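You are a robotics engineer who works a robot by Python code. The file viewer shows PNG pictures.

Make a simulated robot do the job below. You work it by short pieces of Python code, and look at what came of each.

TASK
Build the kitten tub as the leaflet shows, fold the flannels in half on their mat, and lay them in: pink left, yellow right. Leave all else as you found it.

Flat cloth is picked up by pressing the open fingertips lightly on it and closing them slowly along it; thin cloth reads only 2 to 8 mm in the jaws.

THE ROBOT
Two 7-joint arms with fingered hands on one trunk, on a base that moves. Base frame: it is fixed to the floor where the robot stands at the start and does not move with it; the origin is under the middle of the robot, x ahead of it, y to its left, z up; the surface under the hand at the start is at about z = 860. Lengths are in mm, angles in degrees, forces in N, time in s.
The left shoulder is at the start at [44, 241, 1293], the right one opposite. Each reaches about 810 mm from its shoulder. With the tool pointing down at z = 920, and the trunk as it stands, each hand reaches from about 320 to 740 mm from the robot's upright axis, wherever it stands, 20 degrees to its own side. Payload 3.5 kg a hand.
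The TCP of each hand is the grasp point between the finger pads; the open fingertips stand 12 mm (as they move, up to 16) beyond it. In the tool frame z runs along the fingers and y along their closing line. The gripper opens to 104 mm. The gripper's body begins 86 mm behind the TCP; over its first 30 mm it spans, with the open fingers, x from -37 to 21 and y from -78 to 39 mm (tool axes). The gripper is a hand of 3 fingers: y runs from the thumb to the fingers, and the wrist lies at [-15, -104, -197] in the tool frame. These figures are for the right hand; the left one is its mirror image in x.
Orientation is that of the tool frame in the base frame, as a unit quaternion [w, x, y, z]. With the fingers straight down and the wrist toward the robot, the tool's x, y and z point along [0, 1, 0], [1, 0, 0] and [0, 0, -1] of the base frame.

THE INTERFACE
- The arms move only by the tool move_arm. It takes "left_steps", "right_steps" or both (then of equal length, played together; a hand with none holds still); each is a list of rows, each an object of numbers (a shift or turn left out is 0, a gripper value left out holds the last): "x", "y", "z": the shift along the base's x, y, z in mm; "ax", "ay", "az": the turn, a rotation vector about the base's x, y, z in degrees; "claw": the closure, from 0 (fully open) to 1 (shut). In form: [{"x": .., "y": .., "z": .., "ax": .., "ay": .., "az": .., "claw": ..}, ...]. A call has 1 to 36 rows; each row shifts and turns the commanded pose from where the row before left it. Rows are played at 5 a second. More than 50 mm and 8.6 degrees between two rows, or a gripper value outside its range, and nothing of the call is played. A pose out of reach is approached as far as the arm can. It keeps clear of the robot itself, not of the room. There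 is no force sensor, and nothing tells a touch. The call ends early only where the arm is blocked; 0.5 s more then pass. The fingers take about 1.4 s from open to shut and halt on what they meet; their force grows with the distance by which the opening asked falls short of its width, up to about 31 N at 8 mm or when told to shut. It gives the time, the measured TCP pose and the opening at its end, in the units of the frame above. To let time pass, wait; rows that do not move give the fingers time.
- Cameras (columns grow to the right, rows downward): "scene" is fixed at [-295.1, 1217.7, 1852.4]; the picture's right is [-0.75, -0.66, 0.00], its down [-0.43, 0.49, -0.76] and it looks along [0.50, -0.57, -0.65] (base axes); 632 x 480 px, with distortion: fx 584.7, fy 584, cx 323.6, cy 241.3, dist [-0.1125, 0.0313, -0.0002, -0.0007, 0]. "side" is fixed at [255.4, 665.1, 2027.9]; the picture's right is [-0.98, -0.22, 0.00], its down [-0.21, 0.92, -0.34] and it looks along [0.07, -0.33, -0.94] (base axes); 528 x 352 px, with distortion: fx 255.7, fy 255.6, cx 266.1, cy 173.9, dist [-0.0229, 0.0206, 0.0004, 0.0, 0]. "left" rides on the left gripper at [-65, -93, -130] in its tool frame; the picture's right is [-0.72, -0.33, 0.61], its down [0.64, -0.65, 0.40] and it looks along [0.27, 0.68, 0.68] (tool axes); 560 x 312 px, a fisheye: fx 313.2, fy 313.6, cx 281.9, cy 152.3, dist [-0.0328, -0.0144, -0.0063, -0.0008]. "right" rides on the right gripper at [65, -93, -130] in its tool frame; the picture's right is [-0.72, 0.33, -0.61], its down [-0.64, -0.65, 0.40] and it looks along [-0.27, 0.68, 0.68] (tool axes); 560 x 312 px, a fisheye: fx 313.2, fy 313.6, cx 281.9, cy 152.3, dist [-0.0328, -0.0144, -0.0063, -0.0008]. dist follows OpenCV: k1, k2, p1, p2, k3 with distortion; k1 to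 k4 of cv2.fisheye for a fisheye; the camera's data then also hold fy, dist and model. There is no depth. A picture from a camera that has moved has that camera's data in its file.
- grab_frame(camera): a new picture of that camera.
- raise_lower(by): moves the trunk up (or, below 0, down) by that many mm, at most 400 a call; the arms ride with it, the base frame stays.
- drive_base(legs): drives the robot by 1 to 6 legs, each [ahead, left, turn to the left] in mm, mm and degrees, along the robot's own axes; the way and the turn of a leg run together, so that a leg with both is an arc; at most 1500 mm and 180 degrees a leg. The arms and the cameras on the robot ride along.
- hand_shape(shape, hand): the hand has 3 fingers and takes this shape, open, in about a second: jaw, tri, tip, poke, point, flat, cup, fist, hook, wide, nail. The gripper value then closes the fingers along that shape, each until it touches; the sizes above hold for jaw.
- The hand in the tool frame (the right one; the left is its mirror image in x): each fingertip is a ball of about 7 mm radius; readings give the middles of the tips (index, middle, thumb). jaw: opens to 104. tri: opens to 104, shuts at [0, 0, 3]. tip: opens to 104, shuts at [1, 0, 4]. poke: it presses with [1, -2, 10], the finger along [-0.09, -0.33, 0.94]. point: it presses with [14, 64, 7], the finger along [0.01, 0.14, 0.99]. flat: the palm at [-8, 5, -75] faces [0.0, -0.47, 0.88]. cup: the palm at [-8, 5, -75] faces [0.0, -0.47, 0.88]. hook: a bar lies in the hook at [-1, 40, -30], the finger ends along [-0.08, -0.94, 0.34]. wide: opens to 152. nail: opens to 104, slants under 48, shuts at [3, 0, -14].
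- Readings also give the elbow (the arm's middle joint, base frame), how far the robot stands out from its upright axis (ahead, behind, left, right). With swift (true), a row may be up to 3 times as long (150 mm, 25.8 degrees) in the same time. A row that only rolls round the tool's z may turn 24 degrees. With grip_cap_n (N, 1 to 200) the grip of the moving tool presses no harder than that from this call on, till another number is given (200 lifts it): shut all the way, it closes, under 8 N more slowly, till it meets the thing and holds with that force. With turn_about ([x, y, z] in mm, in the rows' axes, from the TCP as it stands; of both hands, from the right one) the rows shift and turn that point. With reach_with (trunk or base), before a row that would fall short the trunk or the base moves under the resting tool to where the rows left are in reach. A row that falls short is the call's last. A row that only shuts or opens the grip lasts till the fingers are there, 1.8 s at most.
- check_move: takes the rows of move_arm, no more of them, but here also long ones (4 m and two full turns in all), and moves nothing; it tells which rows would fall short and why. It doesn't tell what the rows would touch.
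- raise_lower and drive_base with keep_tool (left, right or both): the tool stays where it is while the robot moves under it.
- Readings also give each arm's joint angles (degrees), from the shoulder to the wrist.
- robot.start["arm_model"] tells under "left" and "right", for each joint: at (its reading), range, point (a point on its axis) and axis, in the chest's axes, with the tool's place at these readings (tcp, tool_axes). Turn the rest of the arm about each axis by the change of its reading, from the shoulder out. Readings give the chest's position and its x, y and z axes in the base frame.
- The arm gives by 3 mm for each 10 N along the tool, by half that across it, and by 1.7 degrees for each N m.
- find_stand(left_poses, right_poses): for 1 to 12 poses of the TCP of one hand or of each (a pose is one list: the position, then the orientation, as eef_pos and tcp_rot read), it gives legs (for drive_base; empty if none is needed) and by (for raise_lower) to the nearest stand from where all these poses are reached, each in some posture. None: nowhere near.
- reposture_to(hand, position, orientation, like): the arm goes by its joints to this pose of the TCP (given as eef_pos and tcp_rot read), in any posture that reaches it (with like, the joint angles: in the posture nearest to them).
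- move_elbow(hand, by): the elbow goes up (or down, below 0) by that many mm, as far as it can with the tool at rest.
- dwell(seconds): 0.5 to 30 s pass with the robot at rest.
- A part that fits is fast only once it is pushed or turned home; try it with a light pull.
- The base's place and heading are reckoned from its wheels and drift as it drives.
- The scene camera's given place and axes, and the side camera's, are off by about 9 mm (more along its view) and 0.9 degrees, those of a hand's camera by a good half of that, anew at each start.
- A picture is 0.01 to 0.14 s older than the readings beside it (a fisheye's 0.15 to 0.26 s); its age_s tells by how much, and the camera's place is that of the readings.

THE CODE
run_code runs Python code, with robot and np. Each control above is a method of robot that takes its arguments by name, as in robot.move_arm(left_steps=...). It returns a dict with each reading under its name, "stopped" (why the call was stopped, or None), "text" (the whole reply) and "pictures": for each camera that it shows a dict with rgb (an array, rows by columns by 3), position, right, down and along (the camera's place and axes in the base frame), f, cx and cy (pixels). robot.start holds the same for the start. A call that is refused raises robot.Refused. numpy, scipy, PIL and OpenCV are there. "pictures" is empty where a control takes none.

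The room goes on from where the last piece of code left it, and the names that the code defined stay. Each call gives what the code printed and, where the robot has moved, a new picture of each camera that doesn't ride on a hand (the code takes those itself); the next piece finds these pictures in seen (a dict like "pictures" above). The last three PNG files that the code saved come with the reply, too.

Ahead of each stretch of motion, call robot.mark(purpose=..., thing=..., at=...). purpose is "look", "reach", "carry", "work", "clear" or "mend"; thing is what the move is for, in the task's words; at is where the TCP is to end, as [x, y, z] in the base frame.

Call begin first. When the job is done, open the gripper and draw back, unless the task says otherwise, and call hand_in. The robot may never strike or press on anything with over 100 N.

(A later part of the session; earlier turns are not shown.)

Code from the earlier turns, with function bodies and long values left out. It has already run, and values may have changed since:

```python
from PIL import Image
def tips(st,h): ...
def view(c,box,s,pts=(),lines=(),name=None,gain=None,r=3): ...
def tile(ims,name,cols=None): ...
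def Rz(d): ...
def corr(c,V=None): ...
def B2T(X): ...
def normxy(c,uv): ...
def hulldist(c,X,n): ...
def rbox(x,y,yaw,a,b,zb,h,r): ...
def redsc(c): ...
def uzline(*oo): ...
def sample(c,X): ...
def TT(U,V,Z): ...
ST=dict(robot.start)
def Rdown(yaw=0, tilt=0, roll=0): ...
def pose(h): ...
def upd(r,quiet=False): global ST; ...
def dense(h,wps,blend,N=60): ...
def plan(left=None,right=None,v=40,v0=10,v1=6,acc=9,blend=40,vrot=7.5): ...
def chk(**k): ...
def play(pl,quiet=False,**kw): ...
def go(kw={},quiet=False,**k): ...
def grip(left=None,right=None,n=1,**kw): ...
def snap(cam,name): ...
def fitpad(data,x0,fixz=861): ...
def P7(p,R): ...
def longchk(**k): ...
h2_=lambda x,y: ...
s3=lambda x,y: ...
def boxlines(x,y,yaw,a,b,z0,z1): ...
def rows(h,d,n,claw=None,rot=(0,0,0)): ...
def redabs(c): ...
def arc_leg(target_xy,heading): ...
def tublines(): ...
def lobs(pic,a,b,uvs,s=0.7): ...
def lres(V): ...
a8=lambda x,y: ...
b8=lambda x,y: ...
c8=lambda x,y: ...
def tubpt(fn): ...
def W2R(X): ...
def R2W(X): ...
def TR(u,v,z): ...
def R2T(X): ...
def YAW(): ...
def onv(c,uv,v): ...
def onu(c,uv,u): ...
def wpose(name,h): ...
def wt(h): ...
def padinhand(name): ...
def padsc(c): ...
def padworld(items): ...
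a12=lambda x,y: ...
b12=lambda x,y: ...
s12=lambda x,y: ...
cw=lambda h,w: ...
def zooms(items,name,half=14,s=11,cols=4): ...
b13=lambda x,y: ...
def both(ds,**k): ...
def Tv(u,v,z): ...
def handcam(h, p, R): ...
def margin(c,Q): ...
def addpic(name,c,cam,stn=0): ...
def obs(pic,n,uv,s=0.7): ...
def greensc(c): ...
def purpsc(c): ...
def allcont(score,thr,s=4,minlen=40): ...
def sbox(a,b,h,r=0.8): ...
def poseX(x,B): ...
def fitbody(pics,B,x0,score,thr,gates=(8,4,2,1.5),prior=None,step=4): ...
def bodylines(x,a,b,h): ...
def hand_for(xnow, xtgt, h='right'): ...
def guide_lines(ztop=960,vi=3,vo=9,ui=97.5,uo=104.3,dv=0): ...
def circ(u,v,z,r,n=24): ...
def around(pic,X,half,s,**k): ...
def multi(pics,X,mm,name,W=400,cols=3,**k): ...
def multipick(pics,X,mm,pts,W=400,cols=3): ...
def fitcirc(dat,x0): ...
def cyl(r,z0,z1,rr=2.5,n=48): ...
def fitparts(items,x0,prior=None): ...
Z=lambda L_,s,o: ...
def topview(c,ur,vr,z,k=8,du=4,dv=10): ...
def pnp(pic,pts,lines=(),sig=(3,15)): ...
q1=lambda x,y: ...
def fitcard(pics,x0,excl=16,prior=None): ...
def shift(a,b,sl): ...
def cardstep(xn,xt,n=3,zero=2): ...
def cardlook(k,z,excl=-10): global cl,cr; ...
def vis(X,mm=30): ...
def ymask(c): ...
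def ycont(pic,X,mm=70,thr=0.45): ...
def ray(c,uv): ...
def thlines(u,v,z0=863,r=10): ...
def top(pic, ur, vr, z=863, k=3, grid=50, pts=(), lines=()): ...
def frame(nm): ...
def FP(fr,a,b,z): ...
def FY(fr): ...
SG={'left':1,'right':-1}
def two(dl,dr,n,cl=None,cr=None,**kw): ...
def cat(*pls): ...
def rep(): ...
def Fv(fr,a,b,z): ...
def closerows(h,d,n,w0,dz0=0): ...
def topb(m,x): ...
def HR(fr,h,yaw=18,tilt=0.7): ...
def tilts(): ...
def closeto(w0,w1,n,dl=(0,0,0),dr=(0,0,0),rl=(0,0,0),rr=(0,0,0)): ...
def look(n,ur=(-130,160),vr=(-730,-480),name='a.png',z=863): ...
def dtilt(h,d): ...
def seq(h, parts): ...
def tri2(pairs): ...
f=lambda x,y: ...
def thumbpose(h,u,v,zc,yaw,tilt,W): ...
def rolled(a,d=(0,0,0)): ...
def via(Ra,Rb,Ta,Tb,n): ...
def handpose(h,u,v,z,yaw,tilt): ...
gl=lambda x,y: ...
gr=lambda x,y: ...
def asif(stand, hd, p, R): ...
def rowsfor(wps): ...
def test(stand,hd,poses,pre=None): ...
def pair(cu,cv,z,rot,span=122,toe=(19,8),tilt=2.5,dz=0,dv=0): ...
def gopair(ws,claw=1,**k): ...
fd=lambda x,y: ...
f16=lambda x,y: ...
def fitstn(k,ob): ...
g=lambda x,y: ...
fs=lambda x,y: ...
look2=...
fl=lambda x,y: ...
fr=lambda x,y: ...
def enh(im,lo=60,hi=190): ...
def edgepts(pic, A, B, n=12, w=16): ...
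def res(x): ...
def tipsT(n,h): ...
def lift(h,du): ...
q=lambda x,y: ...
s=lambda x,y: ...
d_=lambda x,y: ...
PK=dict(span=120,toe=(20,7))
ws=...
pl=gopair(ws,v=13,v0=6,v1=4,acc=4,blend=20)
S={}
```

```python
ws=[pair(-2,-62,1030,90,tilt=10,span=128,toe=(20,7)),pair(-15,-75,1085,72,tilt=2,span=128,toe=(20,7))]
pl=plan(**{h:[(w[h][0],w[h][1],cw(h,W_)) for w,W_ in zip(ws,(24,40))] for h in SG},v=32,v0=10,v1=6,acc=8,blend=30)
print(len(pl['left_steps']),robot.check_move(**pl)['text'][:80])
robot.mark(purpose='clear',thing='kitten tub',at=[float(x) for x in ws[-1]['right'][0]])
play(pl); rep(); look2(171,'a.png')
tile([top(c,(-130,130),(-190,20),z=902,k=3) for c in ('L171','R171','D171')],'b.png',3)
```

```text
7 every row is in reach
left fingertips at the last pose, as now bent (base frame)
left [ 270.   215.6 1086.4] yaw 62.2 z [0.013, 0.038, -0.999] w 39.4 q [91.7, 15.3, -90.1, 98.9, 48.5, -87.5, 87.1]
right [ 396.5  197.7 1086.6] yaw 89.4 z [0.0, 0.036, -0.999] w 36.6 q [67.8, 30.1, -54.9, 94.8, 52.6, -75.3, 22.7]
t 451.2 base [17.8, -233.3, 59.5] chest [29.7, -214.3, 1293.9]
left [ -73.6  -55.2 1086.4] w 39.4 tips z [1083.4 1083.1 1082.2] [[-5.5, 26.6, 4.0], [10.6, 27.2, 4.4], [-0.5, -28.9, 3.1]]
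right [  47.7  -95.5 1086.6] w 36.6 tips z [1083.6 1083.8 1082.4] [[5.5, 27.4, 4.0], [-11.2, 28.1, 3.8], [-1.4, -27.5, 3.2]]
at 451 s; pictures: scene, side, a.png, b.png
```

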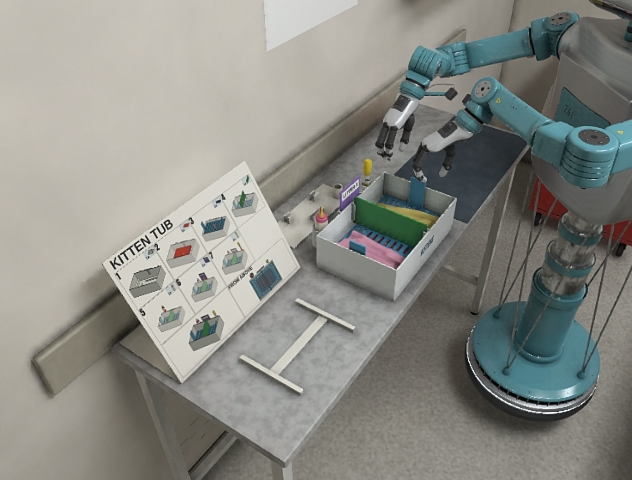

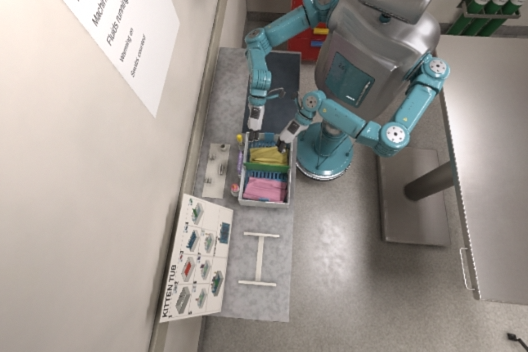

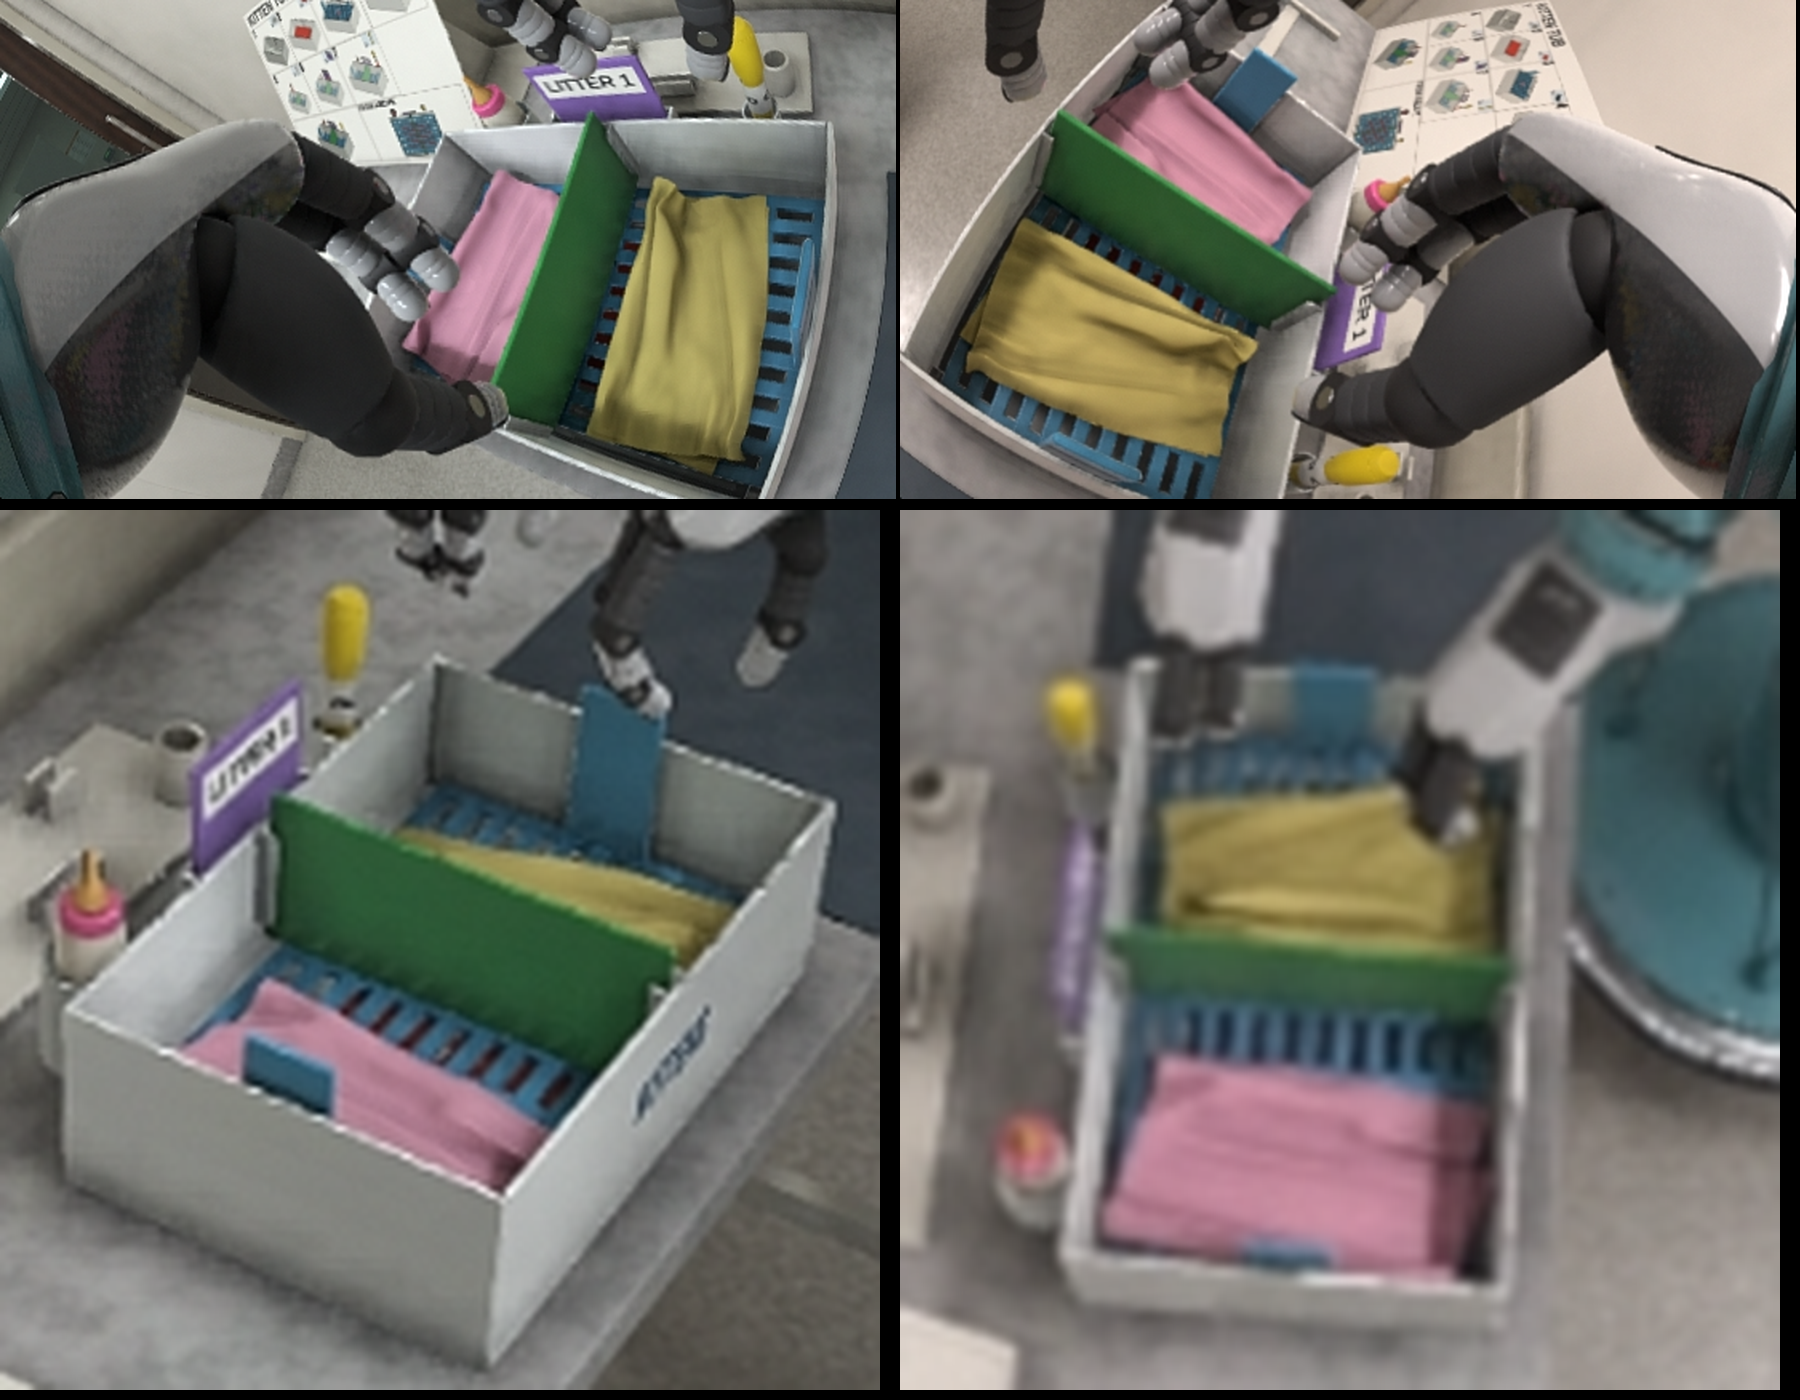

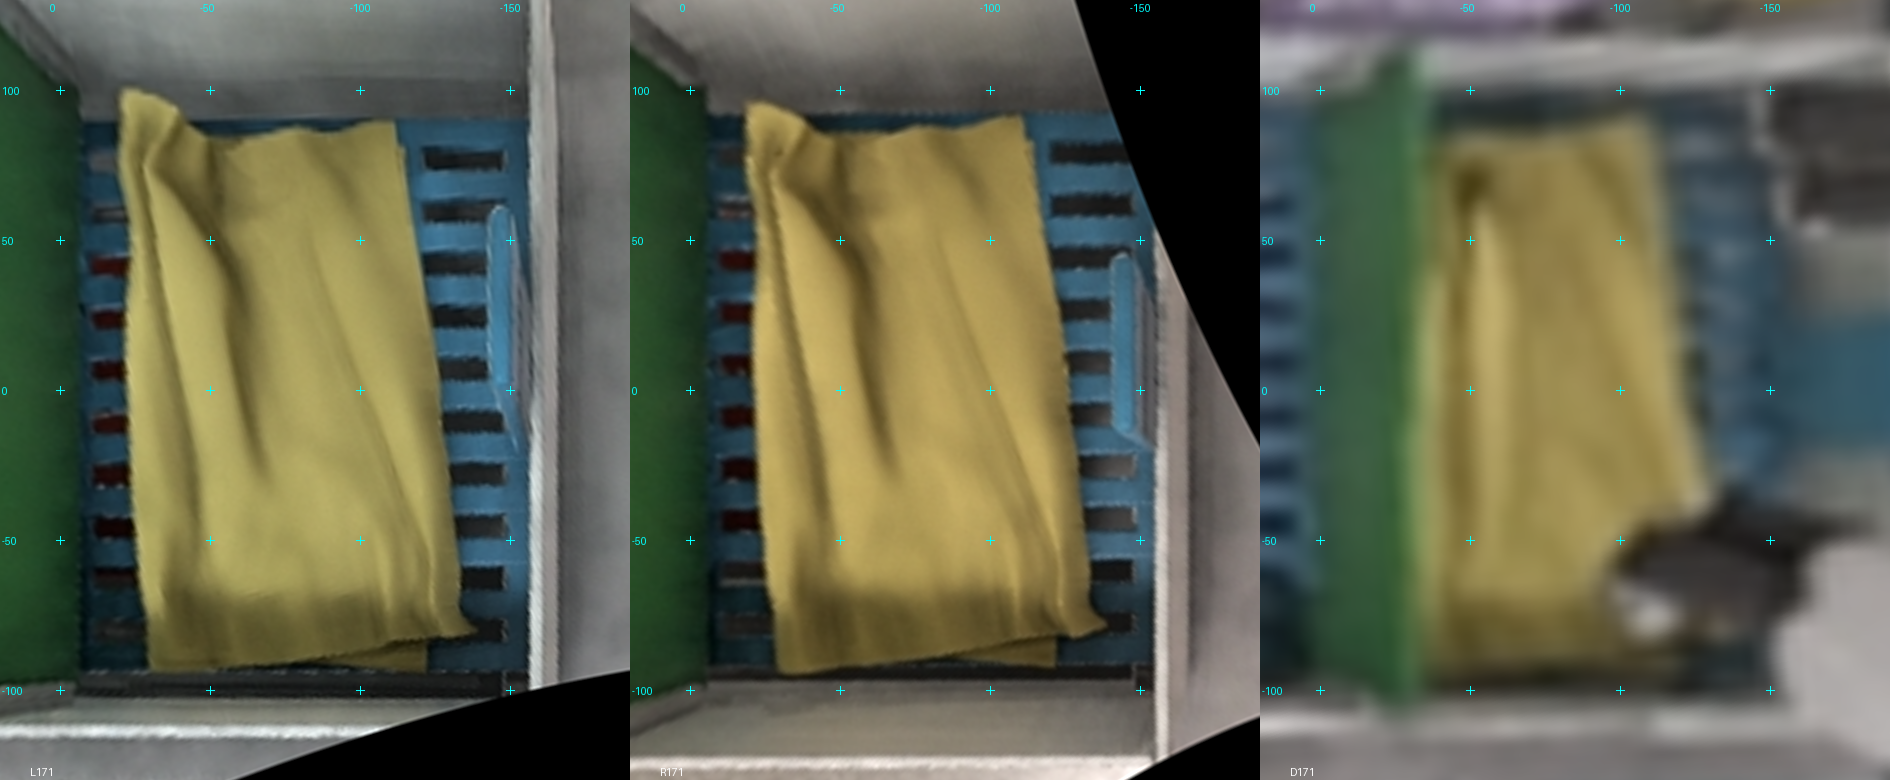

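```python
ims=[view(corr('L171'),(385,95,495,185),8),view(corr('R171'),(150,185,260,295),8),view(corr('R171'),(105,35,215,135),8),view(corr('L171'),(240,170,350,260),8)]
W=Image.new('RGB',(1800,1800))
for i,im in enumerate(ims): W.paste(im,(900*(i%2),900*(i//2)))
W.save('a.png')
tile([top(c,(-130,130),(-20,190),z=902,k=3) for c in ('L171','R171','D171')],'b.png',3)
```

```text
at 451 s; pictures: a.png, b.png
```

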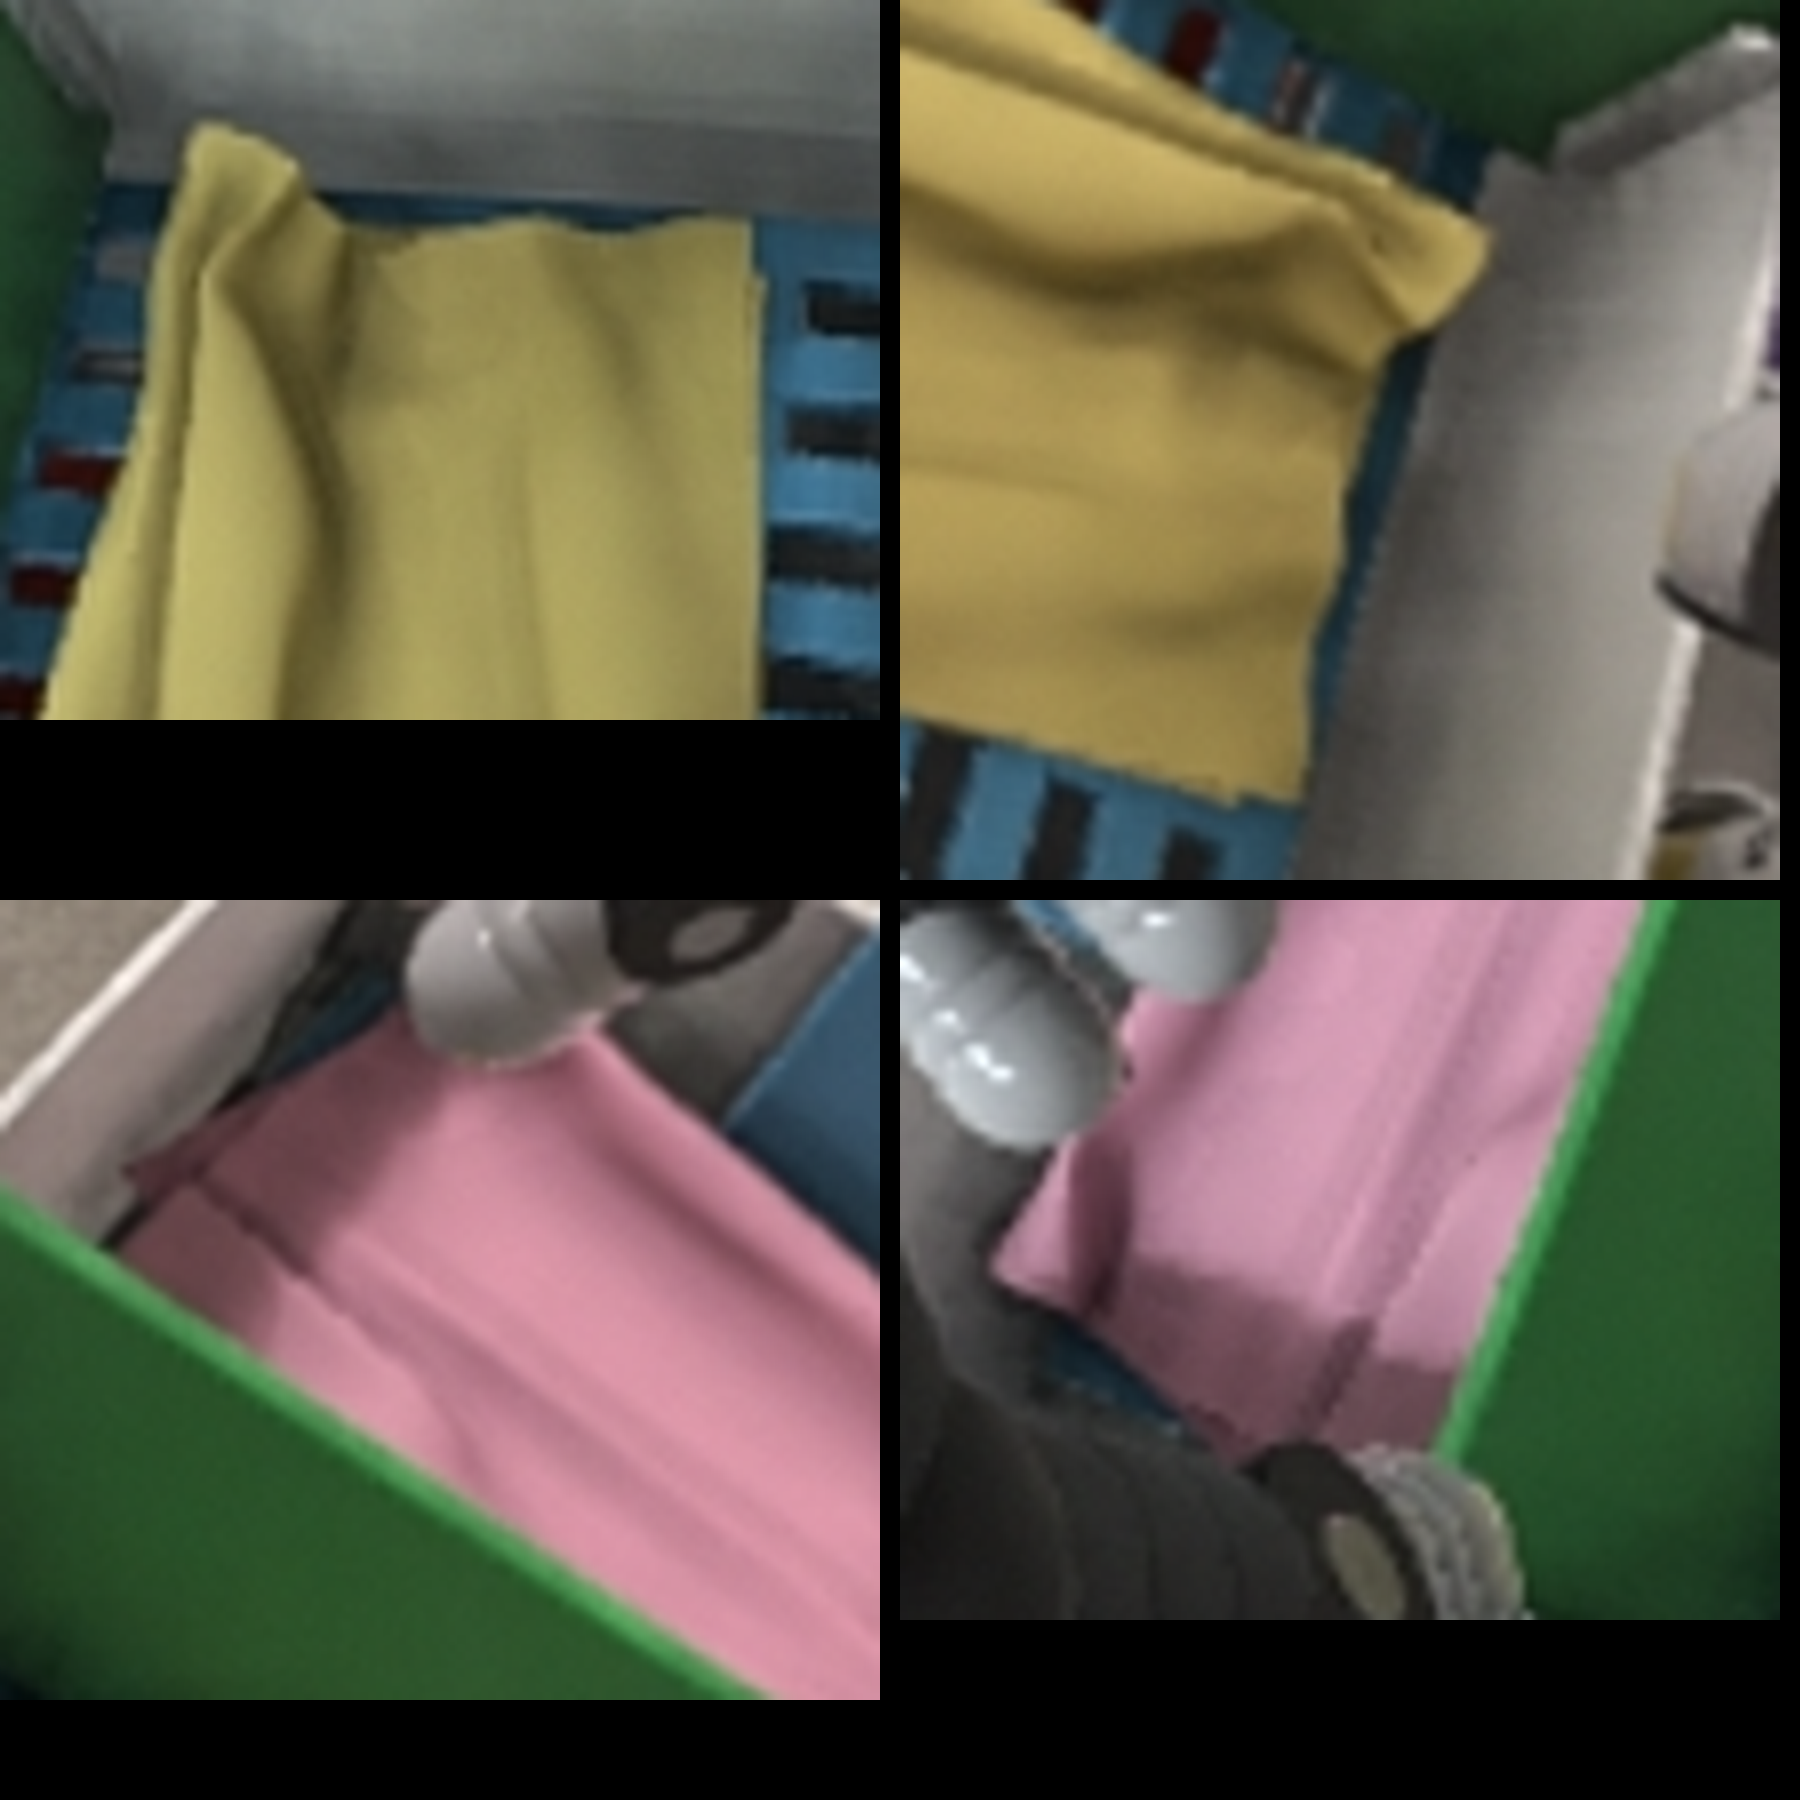

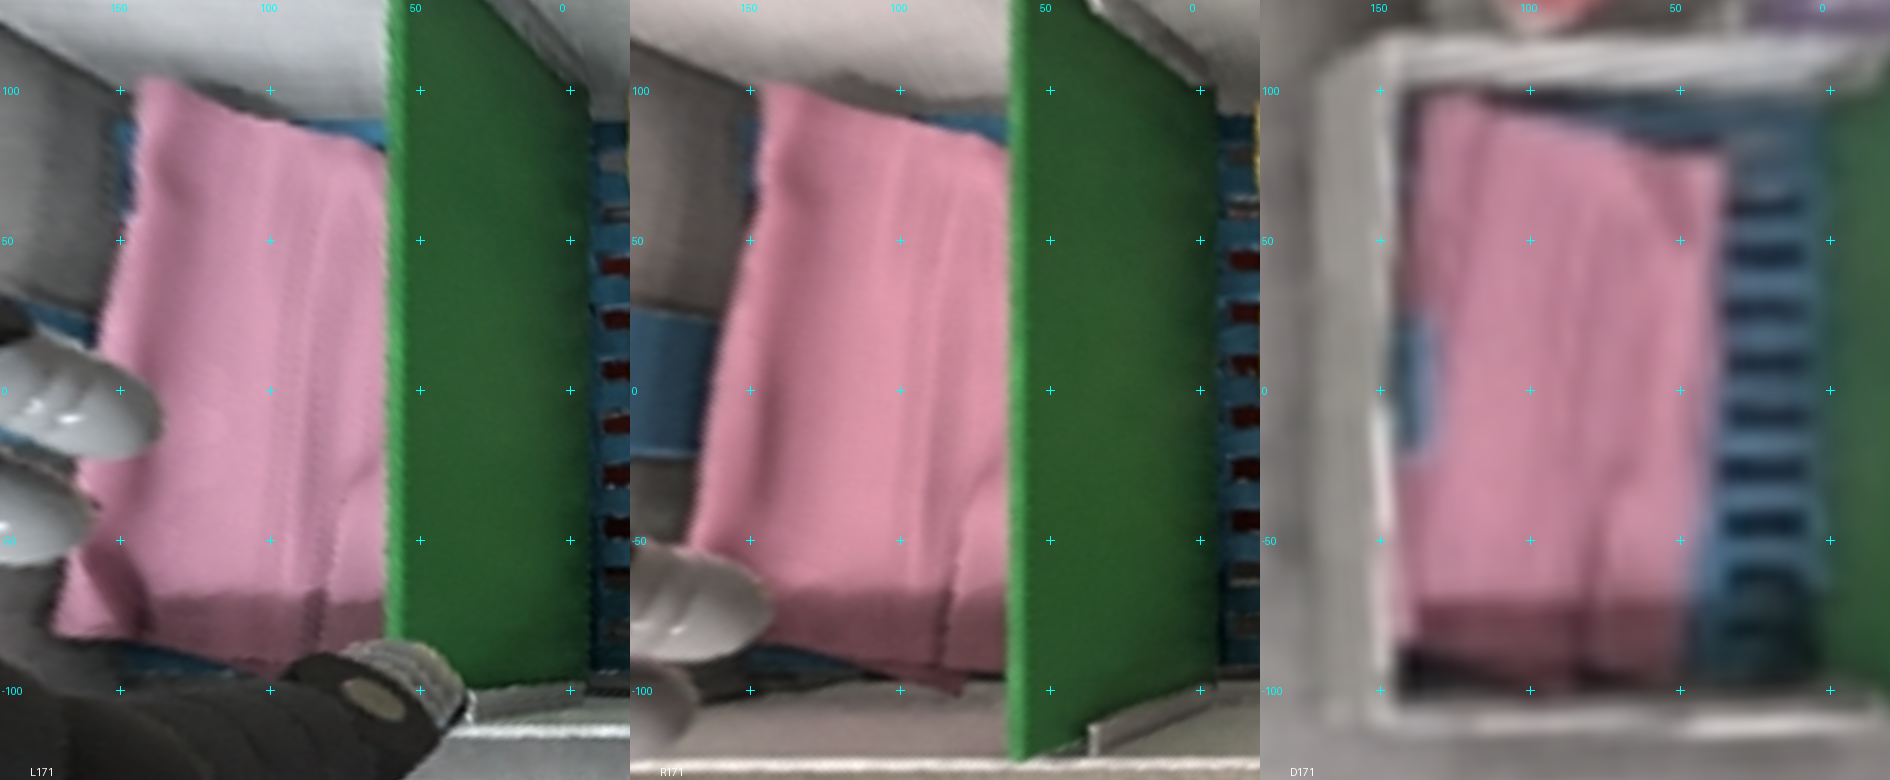

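```python
yw=80; Wp=20
pT,RT=thumbpose('left',-75,57,905.5,yw,5,Wp); print(R2T(pT))
for a in [(-6,Wp/2+7,4),(11,Wp/2+7,4),(0,-Wp/2-7,2.6),(28,40,-40),(21,-78,-86),(-65,-93,-130)]: print(a,R2T(pT+RT@np.array(a)).round(1))
p,R=pose('left')
pl=plan(left=[(pT+np.array([0,0,125]),RT,cw('left',Wp)),(pT+np.array([0,0,28]),RT,cw('left',Wp))],v=36,v0=10,v1=6,blend=45)
print(len(pl['left_steps']),robot.check_move(**pl)['text'][:300])
pl2=plan(left=[(pT+np.array([0,0,125]),RT,0.8),(pT,RT,0.8),(pT+Tv(0,35,10),RT,0.8)],v=36)
print(robot.check_move(**pl2)['text'][:300])
def tt(pairs): return tri2(pairs)
z9=lambda x,y,x0,y0,s: np.array([x0+(x+0.5)/s-0.5,y0+(y+0.5)/s-0.5])
print('top corner',tri2([('L161',z9(682,773,270,205,9)),('R161',z9(1003-900,678,55,45,10))]))
print('lower corner',tri2([('L161',z9(428,790,270,205,9)),('R161',z9(1062-900,402,55,45,10)),('R171',z9(118,1172-900,105,35,8))]))
print('crest end',tri2([('L161',z9(428,700,270,205,9)),('R161',z9(1150-900,405,55,45,10)),('R171',z9(188,1186-900,105,35,8))]))
```

```text
[-72.1  73.5 909.4]
(-6, 17.0, 4) [-63.2  89.5 906.9]
(11, 17.0, 4) [-79.9  92.4 906.9]
(0, -17.0, 2.6) [-75.   57.  905.3]
(28, 40, -40) [-93.4 114.1 952.7]
(21, -78, -86) [-107.6   -6.8  988.2]
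(-65, -93, -130) [ -26.1  -40.2 1030.8]
9 every row is in reach
left fingertips at the last pose, as now bent (base frame): [[254.0, 370.0, 935.0], [237.0, 370.0, 935.0], [248.0, 315.0, 931.0]]
every row is in reach
left fingertips at the last pose, as now bent (base frame): [[247.0, 404.0, 917.0], [230.0, 404.0, 917.0], [242.0, 349.0, 913.0]]
top corner (array([-97.4,  51.1, 891.9]), 0.4)
lower corner (array([-102.4,   80.8,  900.4]), 0.3)
crest end (array([-90.5,  77.4, 910.2]), 0.5)
at 451 s; pictures: scene, side
```

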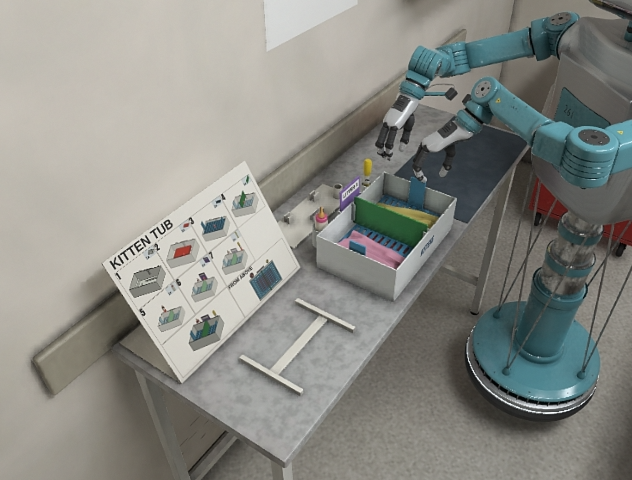

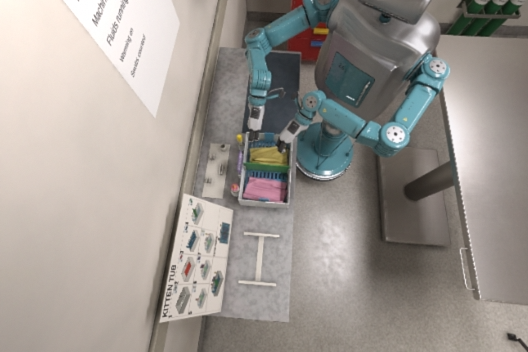

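```python
Wp=22; pT,RT=thumbpose('left',-74,56.5,905.5,yw,5,Wp)
pl=plan(left=[(pT+np.array([0,0,125]),RT,cw('left',Wp)),(pT+np.array([0,0,24]),RT,cw('left',Wp))],v=36,v0=10,v1=5,blend=45)
robot.mark(purpose='mend',thing='pink flannel, overhanging top corner',at=[float(x) for x in pT])
play(pl); rep(); look2(172,'a.png'); print(tipsT(172,'left').round(1))
tile([top(c,(-130,60),(0,170),z=903,k=3.6,pts=tipsT(172,'left')) for c in ('L172','R172','D172')],'b.png',3)
```

```text
left [249.  340.6 933.6] yaw 90.2 z [0.008, 0.084, -0.996] w 21.8 q [77.0, 7.9, -97.1, 62.6, 35.8, -76.5, 99.4]
right [ 396.6  197.7 1086.6] yaw 89.4 z [0.0, 0.038, -0.999] w 36.6 q [67.8, 30.1, -54.9, 94.8, 52.7, -75.3, 22.7]
t 453.6 base [17.8, -233.3, 59.5] chest [29.7, -214.4, 1293.8]
left [-71.8  71.5 933.6] w 21.8 tips z [931.2 932.1 929.7] [[-5.8, 18.0, 4.0], [10.7, 17.8, 2.9], [0.3, -18.3, 2.4]]
right [  47.8  -95.5 1086.6] w 36.6 tips z [1083.6 1083.9 1082.4] [[5.5, 27.4, 4.0], [-11.2, 28.1, 3.8], [-1.4, -27.5, 3.2]]
[[-62.9  88.5 931.2]
 [-79.2  91.1 932.1]
 [-75.3  53.8 929.7]]
at 454 s; pictures: scene, side, a.png, b.png
```

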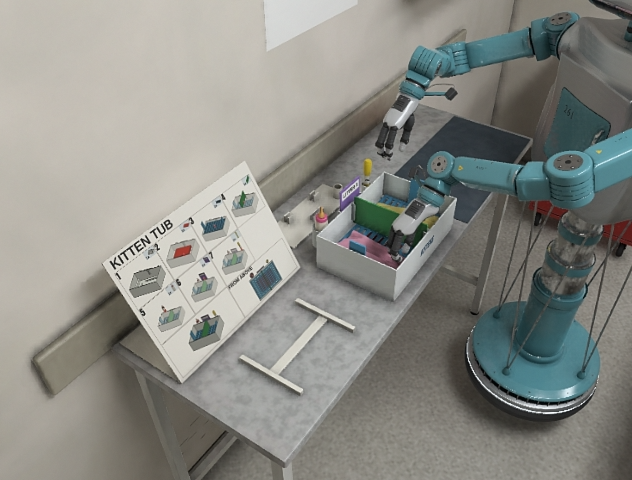

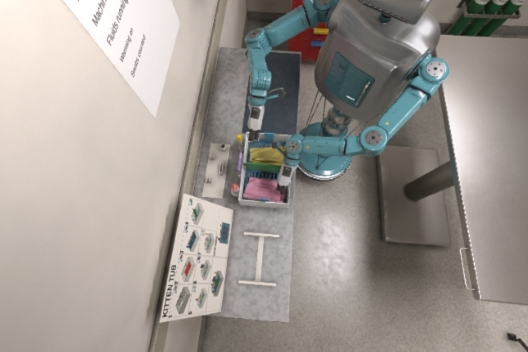

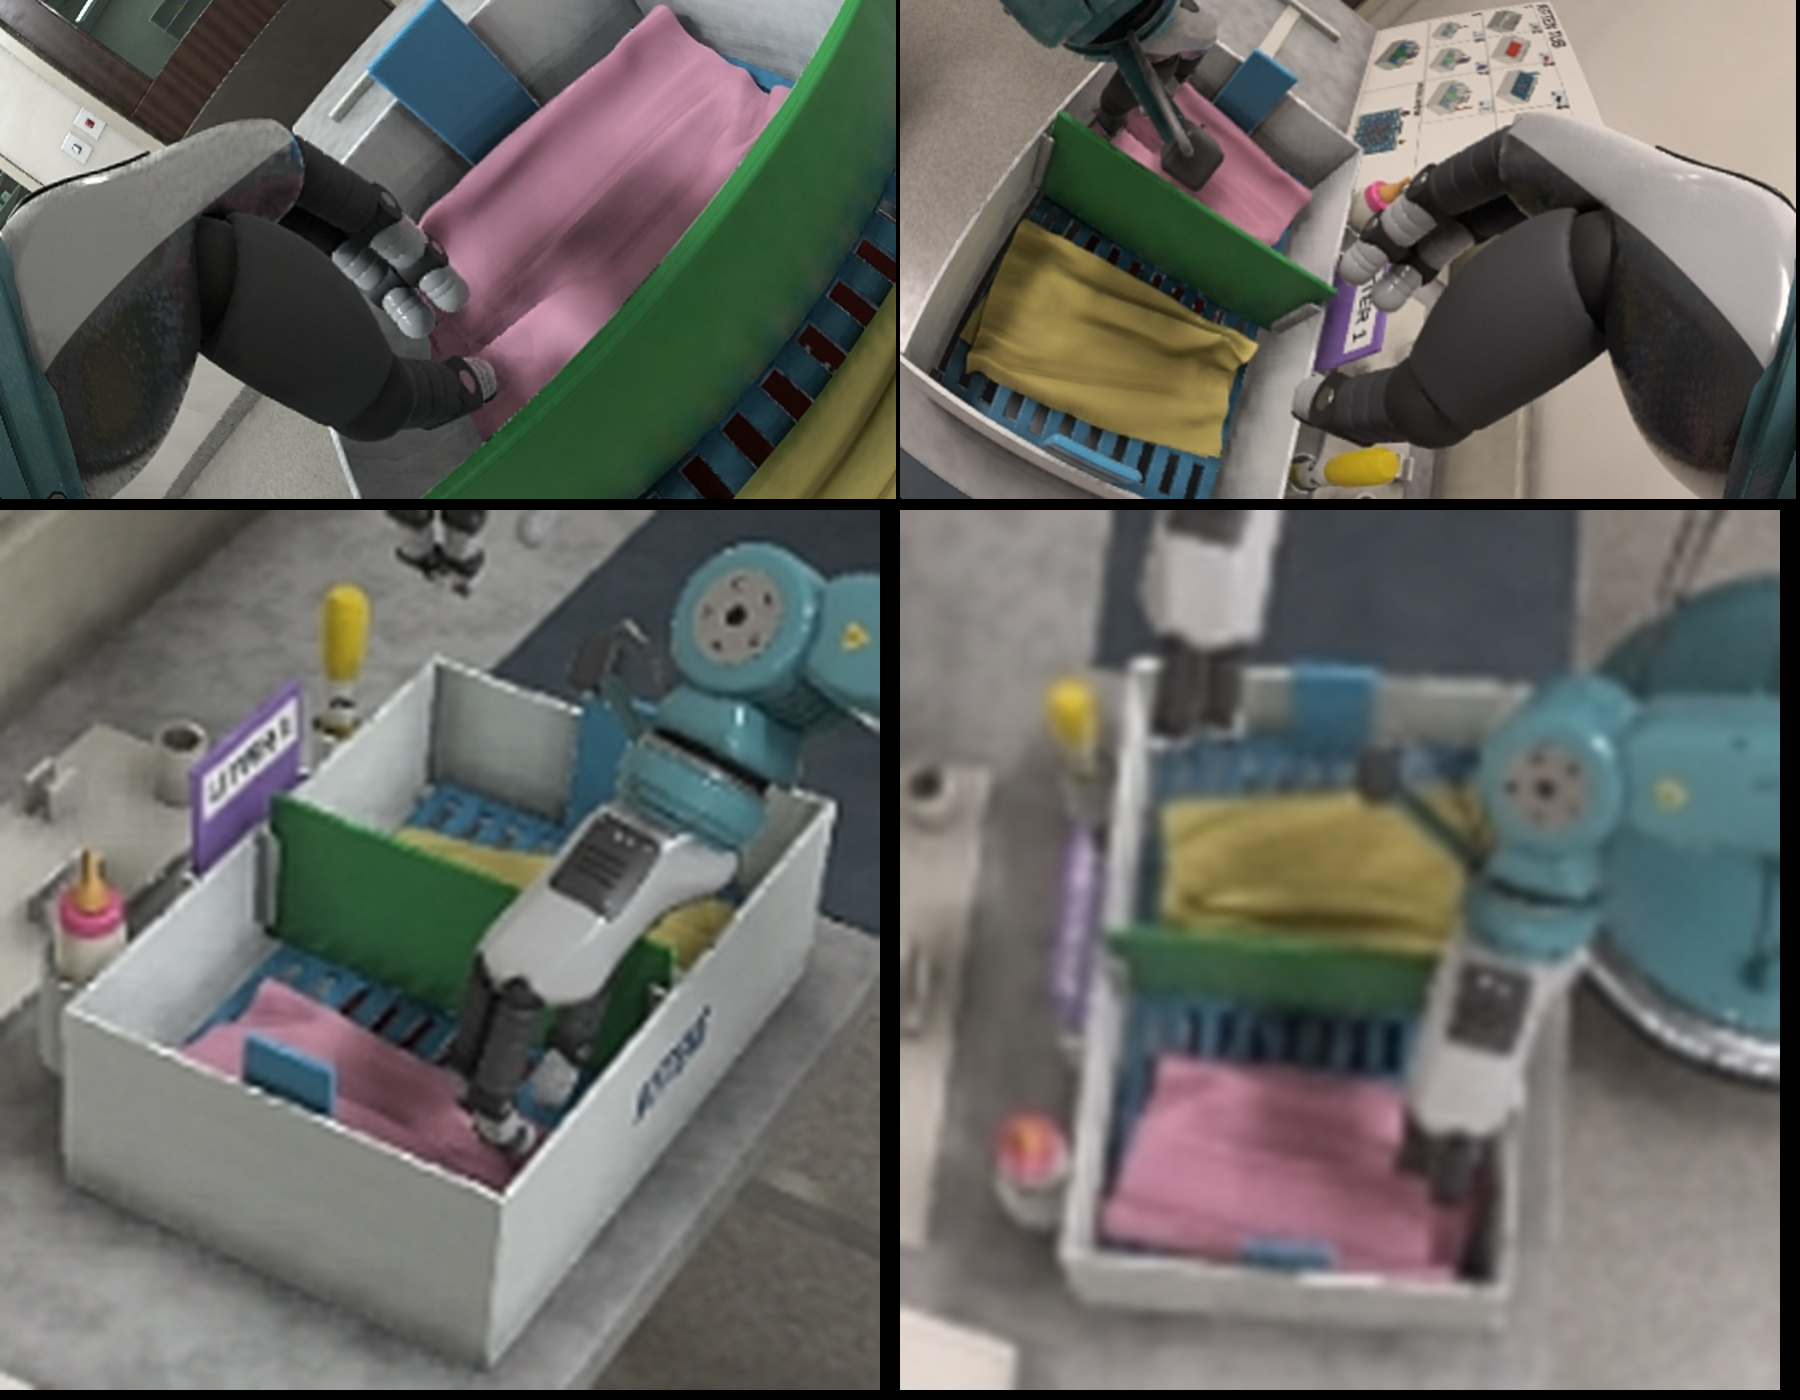

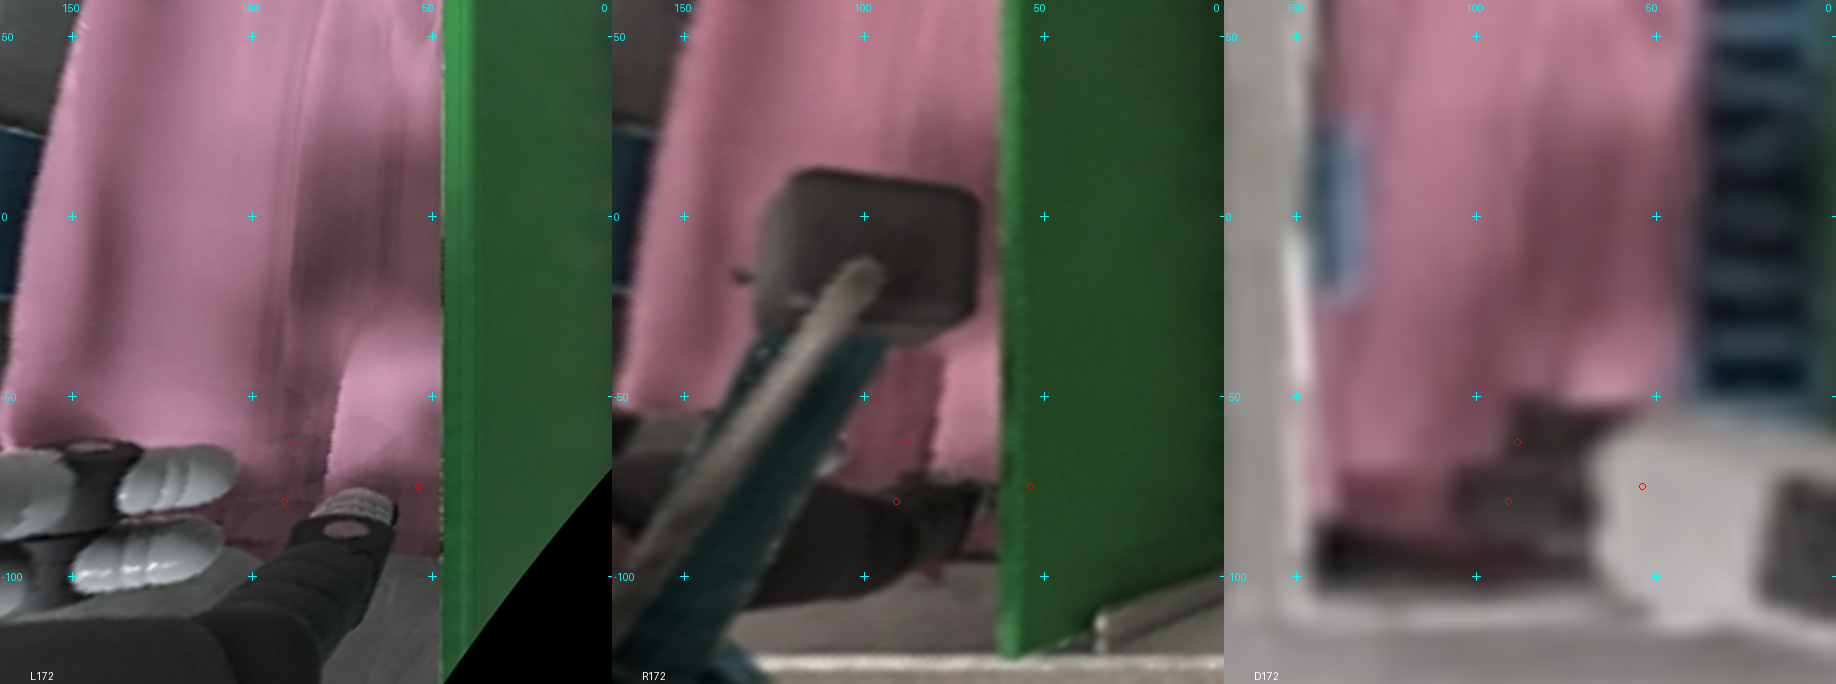

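```python
play(dict(left_steps=seq('left',[(1,Tv(1,2.5,-11),Wp,0),(1,Tv(0,0.5,-8.5),Wp,0),(1,Tv(0,0,-4.5),Wp,0)])),quiet=True); rep()
tz=tips(ST,'left')[:,2]
if 903.5<tz[2]<908:
    play(dict(left_steps=seq('left',[(4,Tv(0.3,1.5,0),4,0),(2,Tv(0,0,0),0,0)])),grip_cap_n=16); rep()
look2(173,'a.png'); print(tipsT(173,'left').round(1))
tile([top(c,(-130,60),(0,170),z=903,k=3.6,pts=tipsT(173,'left')) for c in ('L173','R173','D173')],'b.png',3)
```

```text
left [-69.5  76.1 910.6] w 21.8 tips z [908.2 909.2 906.6] [[-5.8, 18.0, 4.0], [10.7, 17.8, 2.9], [0.3, -18.3, 2.4]]
right [  47.6  -95.7 1086.7] w 36.6 tips z [1083.7 1084.  1082.5] [[5.5, 27.4, 4.0], [-11.2, 28.1, 3.8], [-1.4, -27.5, 3.2]]
left [249.4 346.7 909.7] yaw 90.2 z [0.006, 0.082, -0.997] w 5.0 q [74.4, 5.8, -97.3, 56.5, 34.3, -72.6, 98.6]
right [ 396.4  197.3 1086.7] yaw 89.3 z [0.0, 0.038, -0.999] w 36.6 q [67.8, 30.1, -54.9, 94.9, 52.7, -75.3, 22.7]
t 456.6 base [17.8, -233.3, 59.5] chest [29.6, -214.5, 1293.8]
left [-70.3  77.4 909.7] w 5.0 tips z [906.6 909.  908.7] [[-6.7, 7.9, 3.8], [10.4, 5.9, 1.1], [-0.7, -4.6, 0.6]]
right [  47.5  -95.9 1086.7] w 36.6 tips z [1083.7 1084.  1082.5] [[5.5, 27.4, 4.0], [-11.2, 28.1, 3.8], [-1.4, -27.5, 3.2]]
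[[-62.3  84.3 906.6]
 [-79.5  85.1 909. ]
 [-70.4  72.8 908.7]]
at 457 s; pictures: scene, side, a.png, b.png
```

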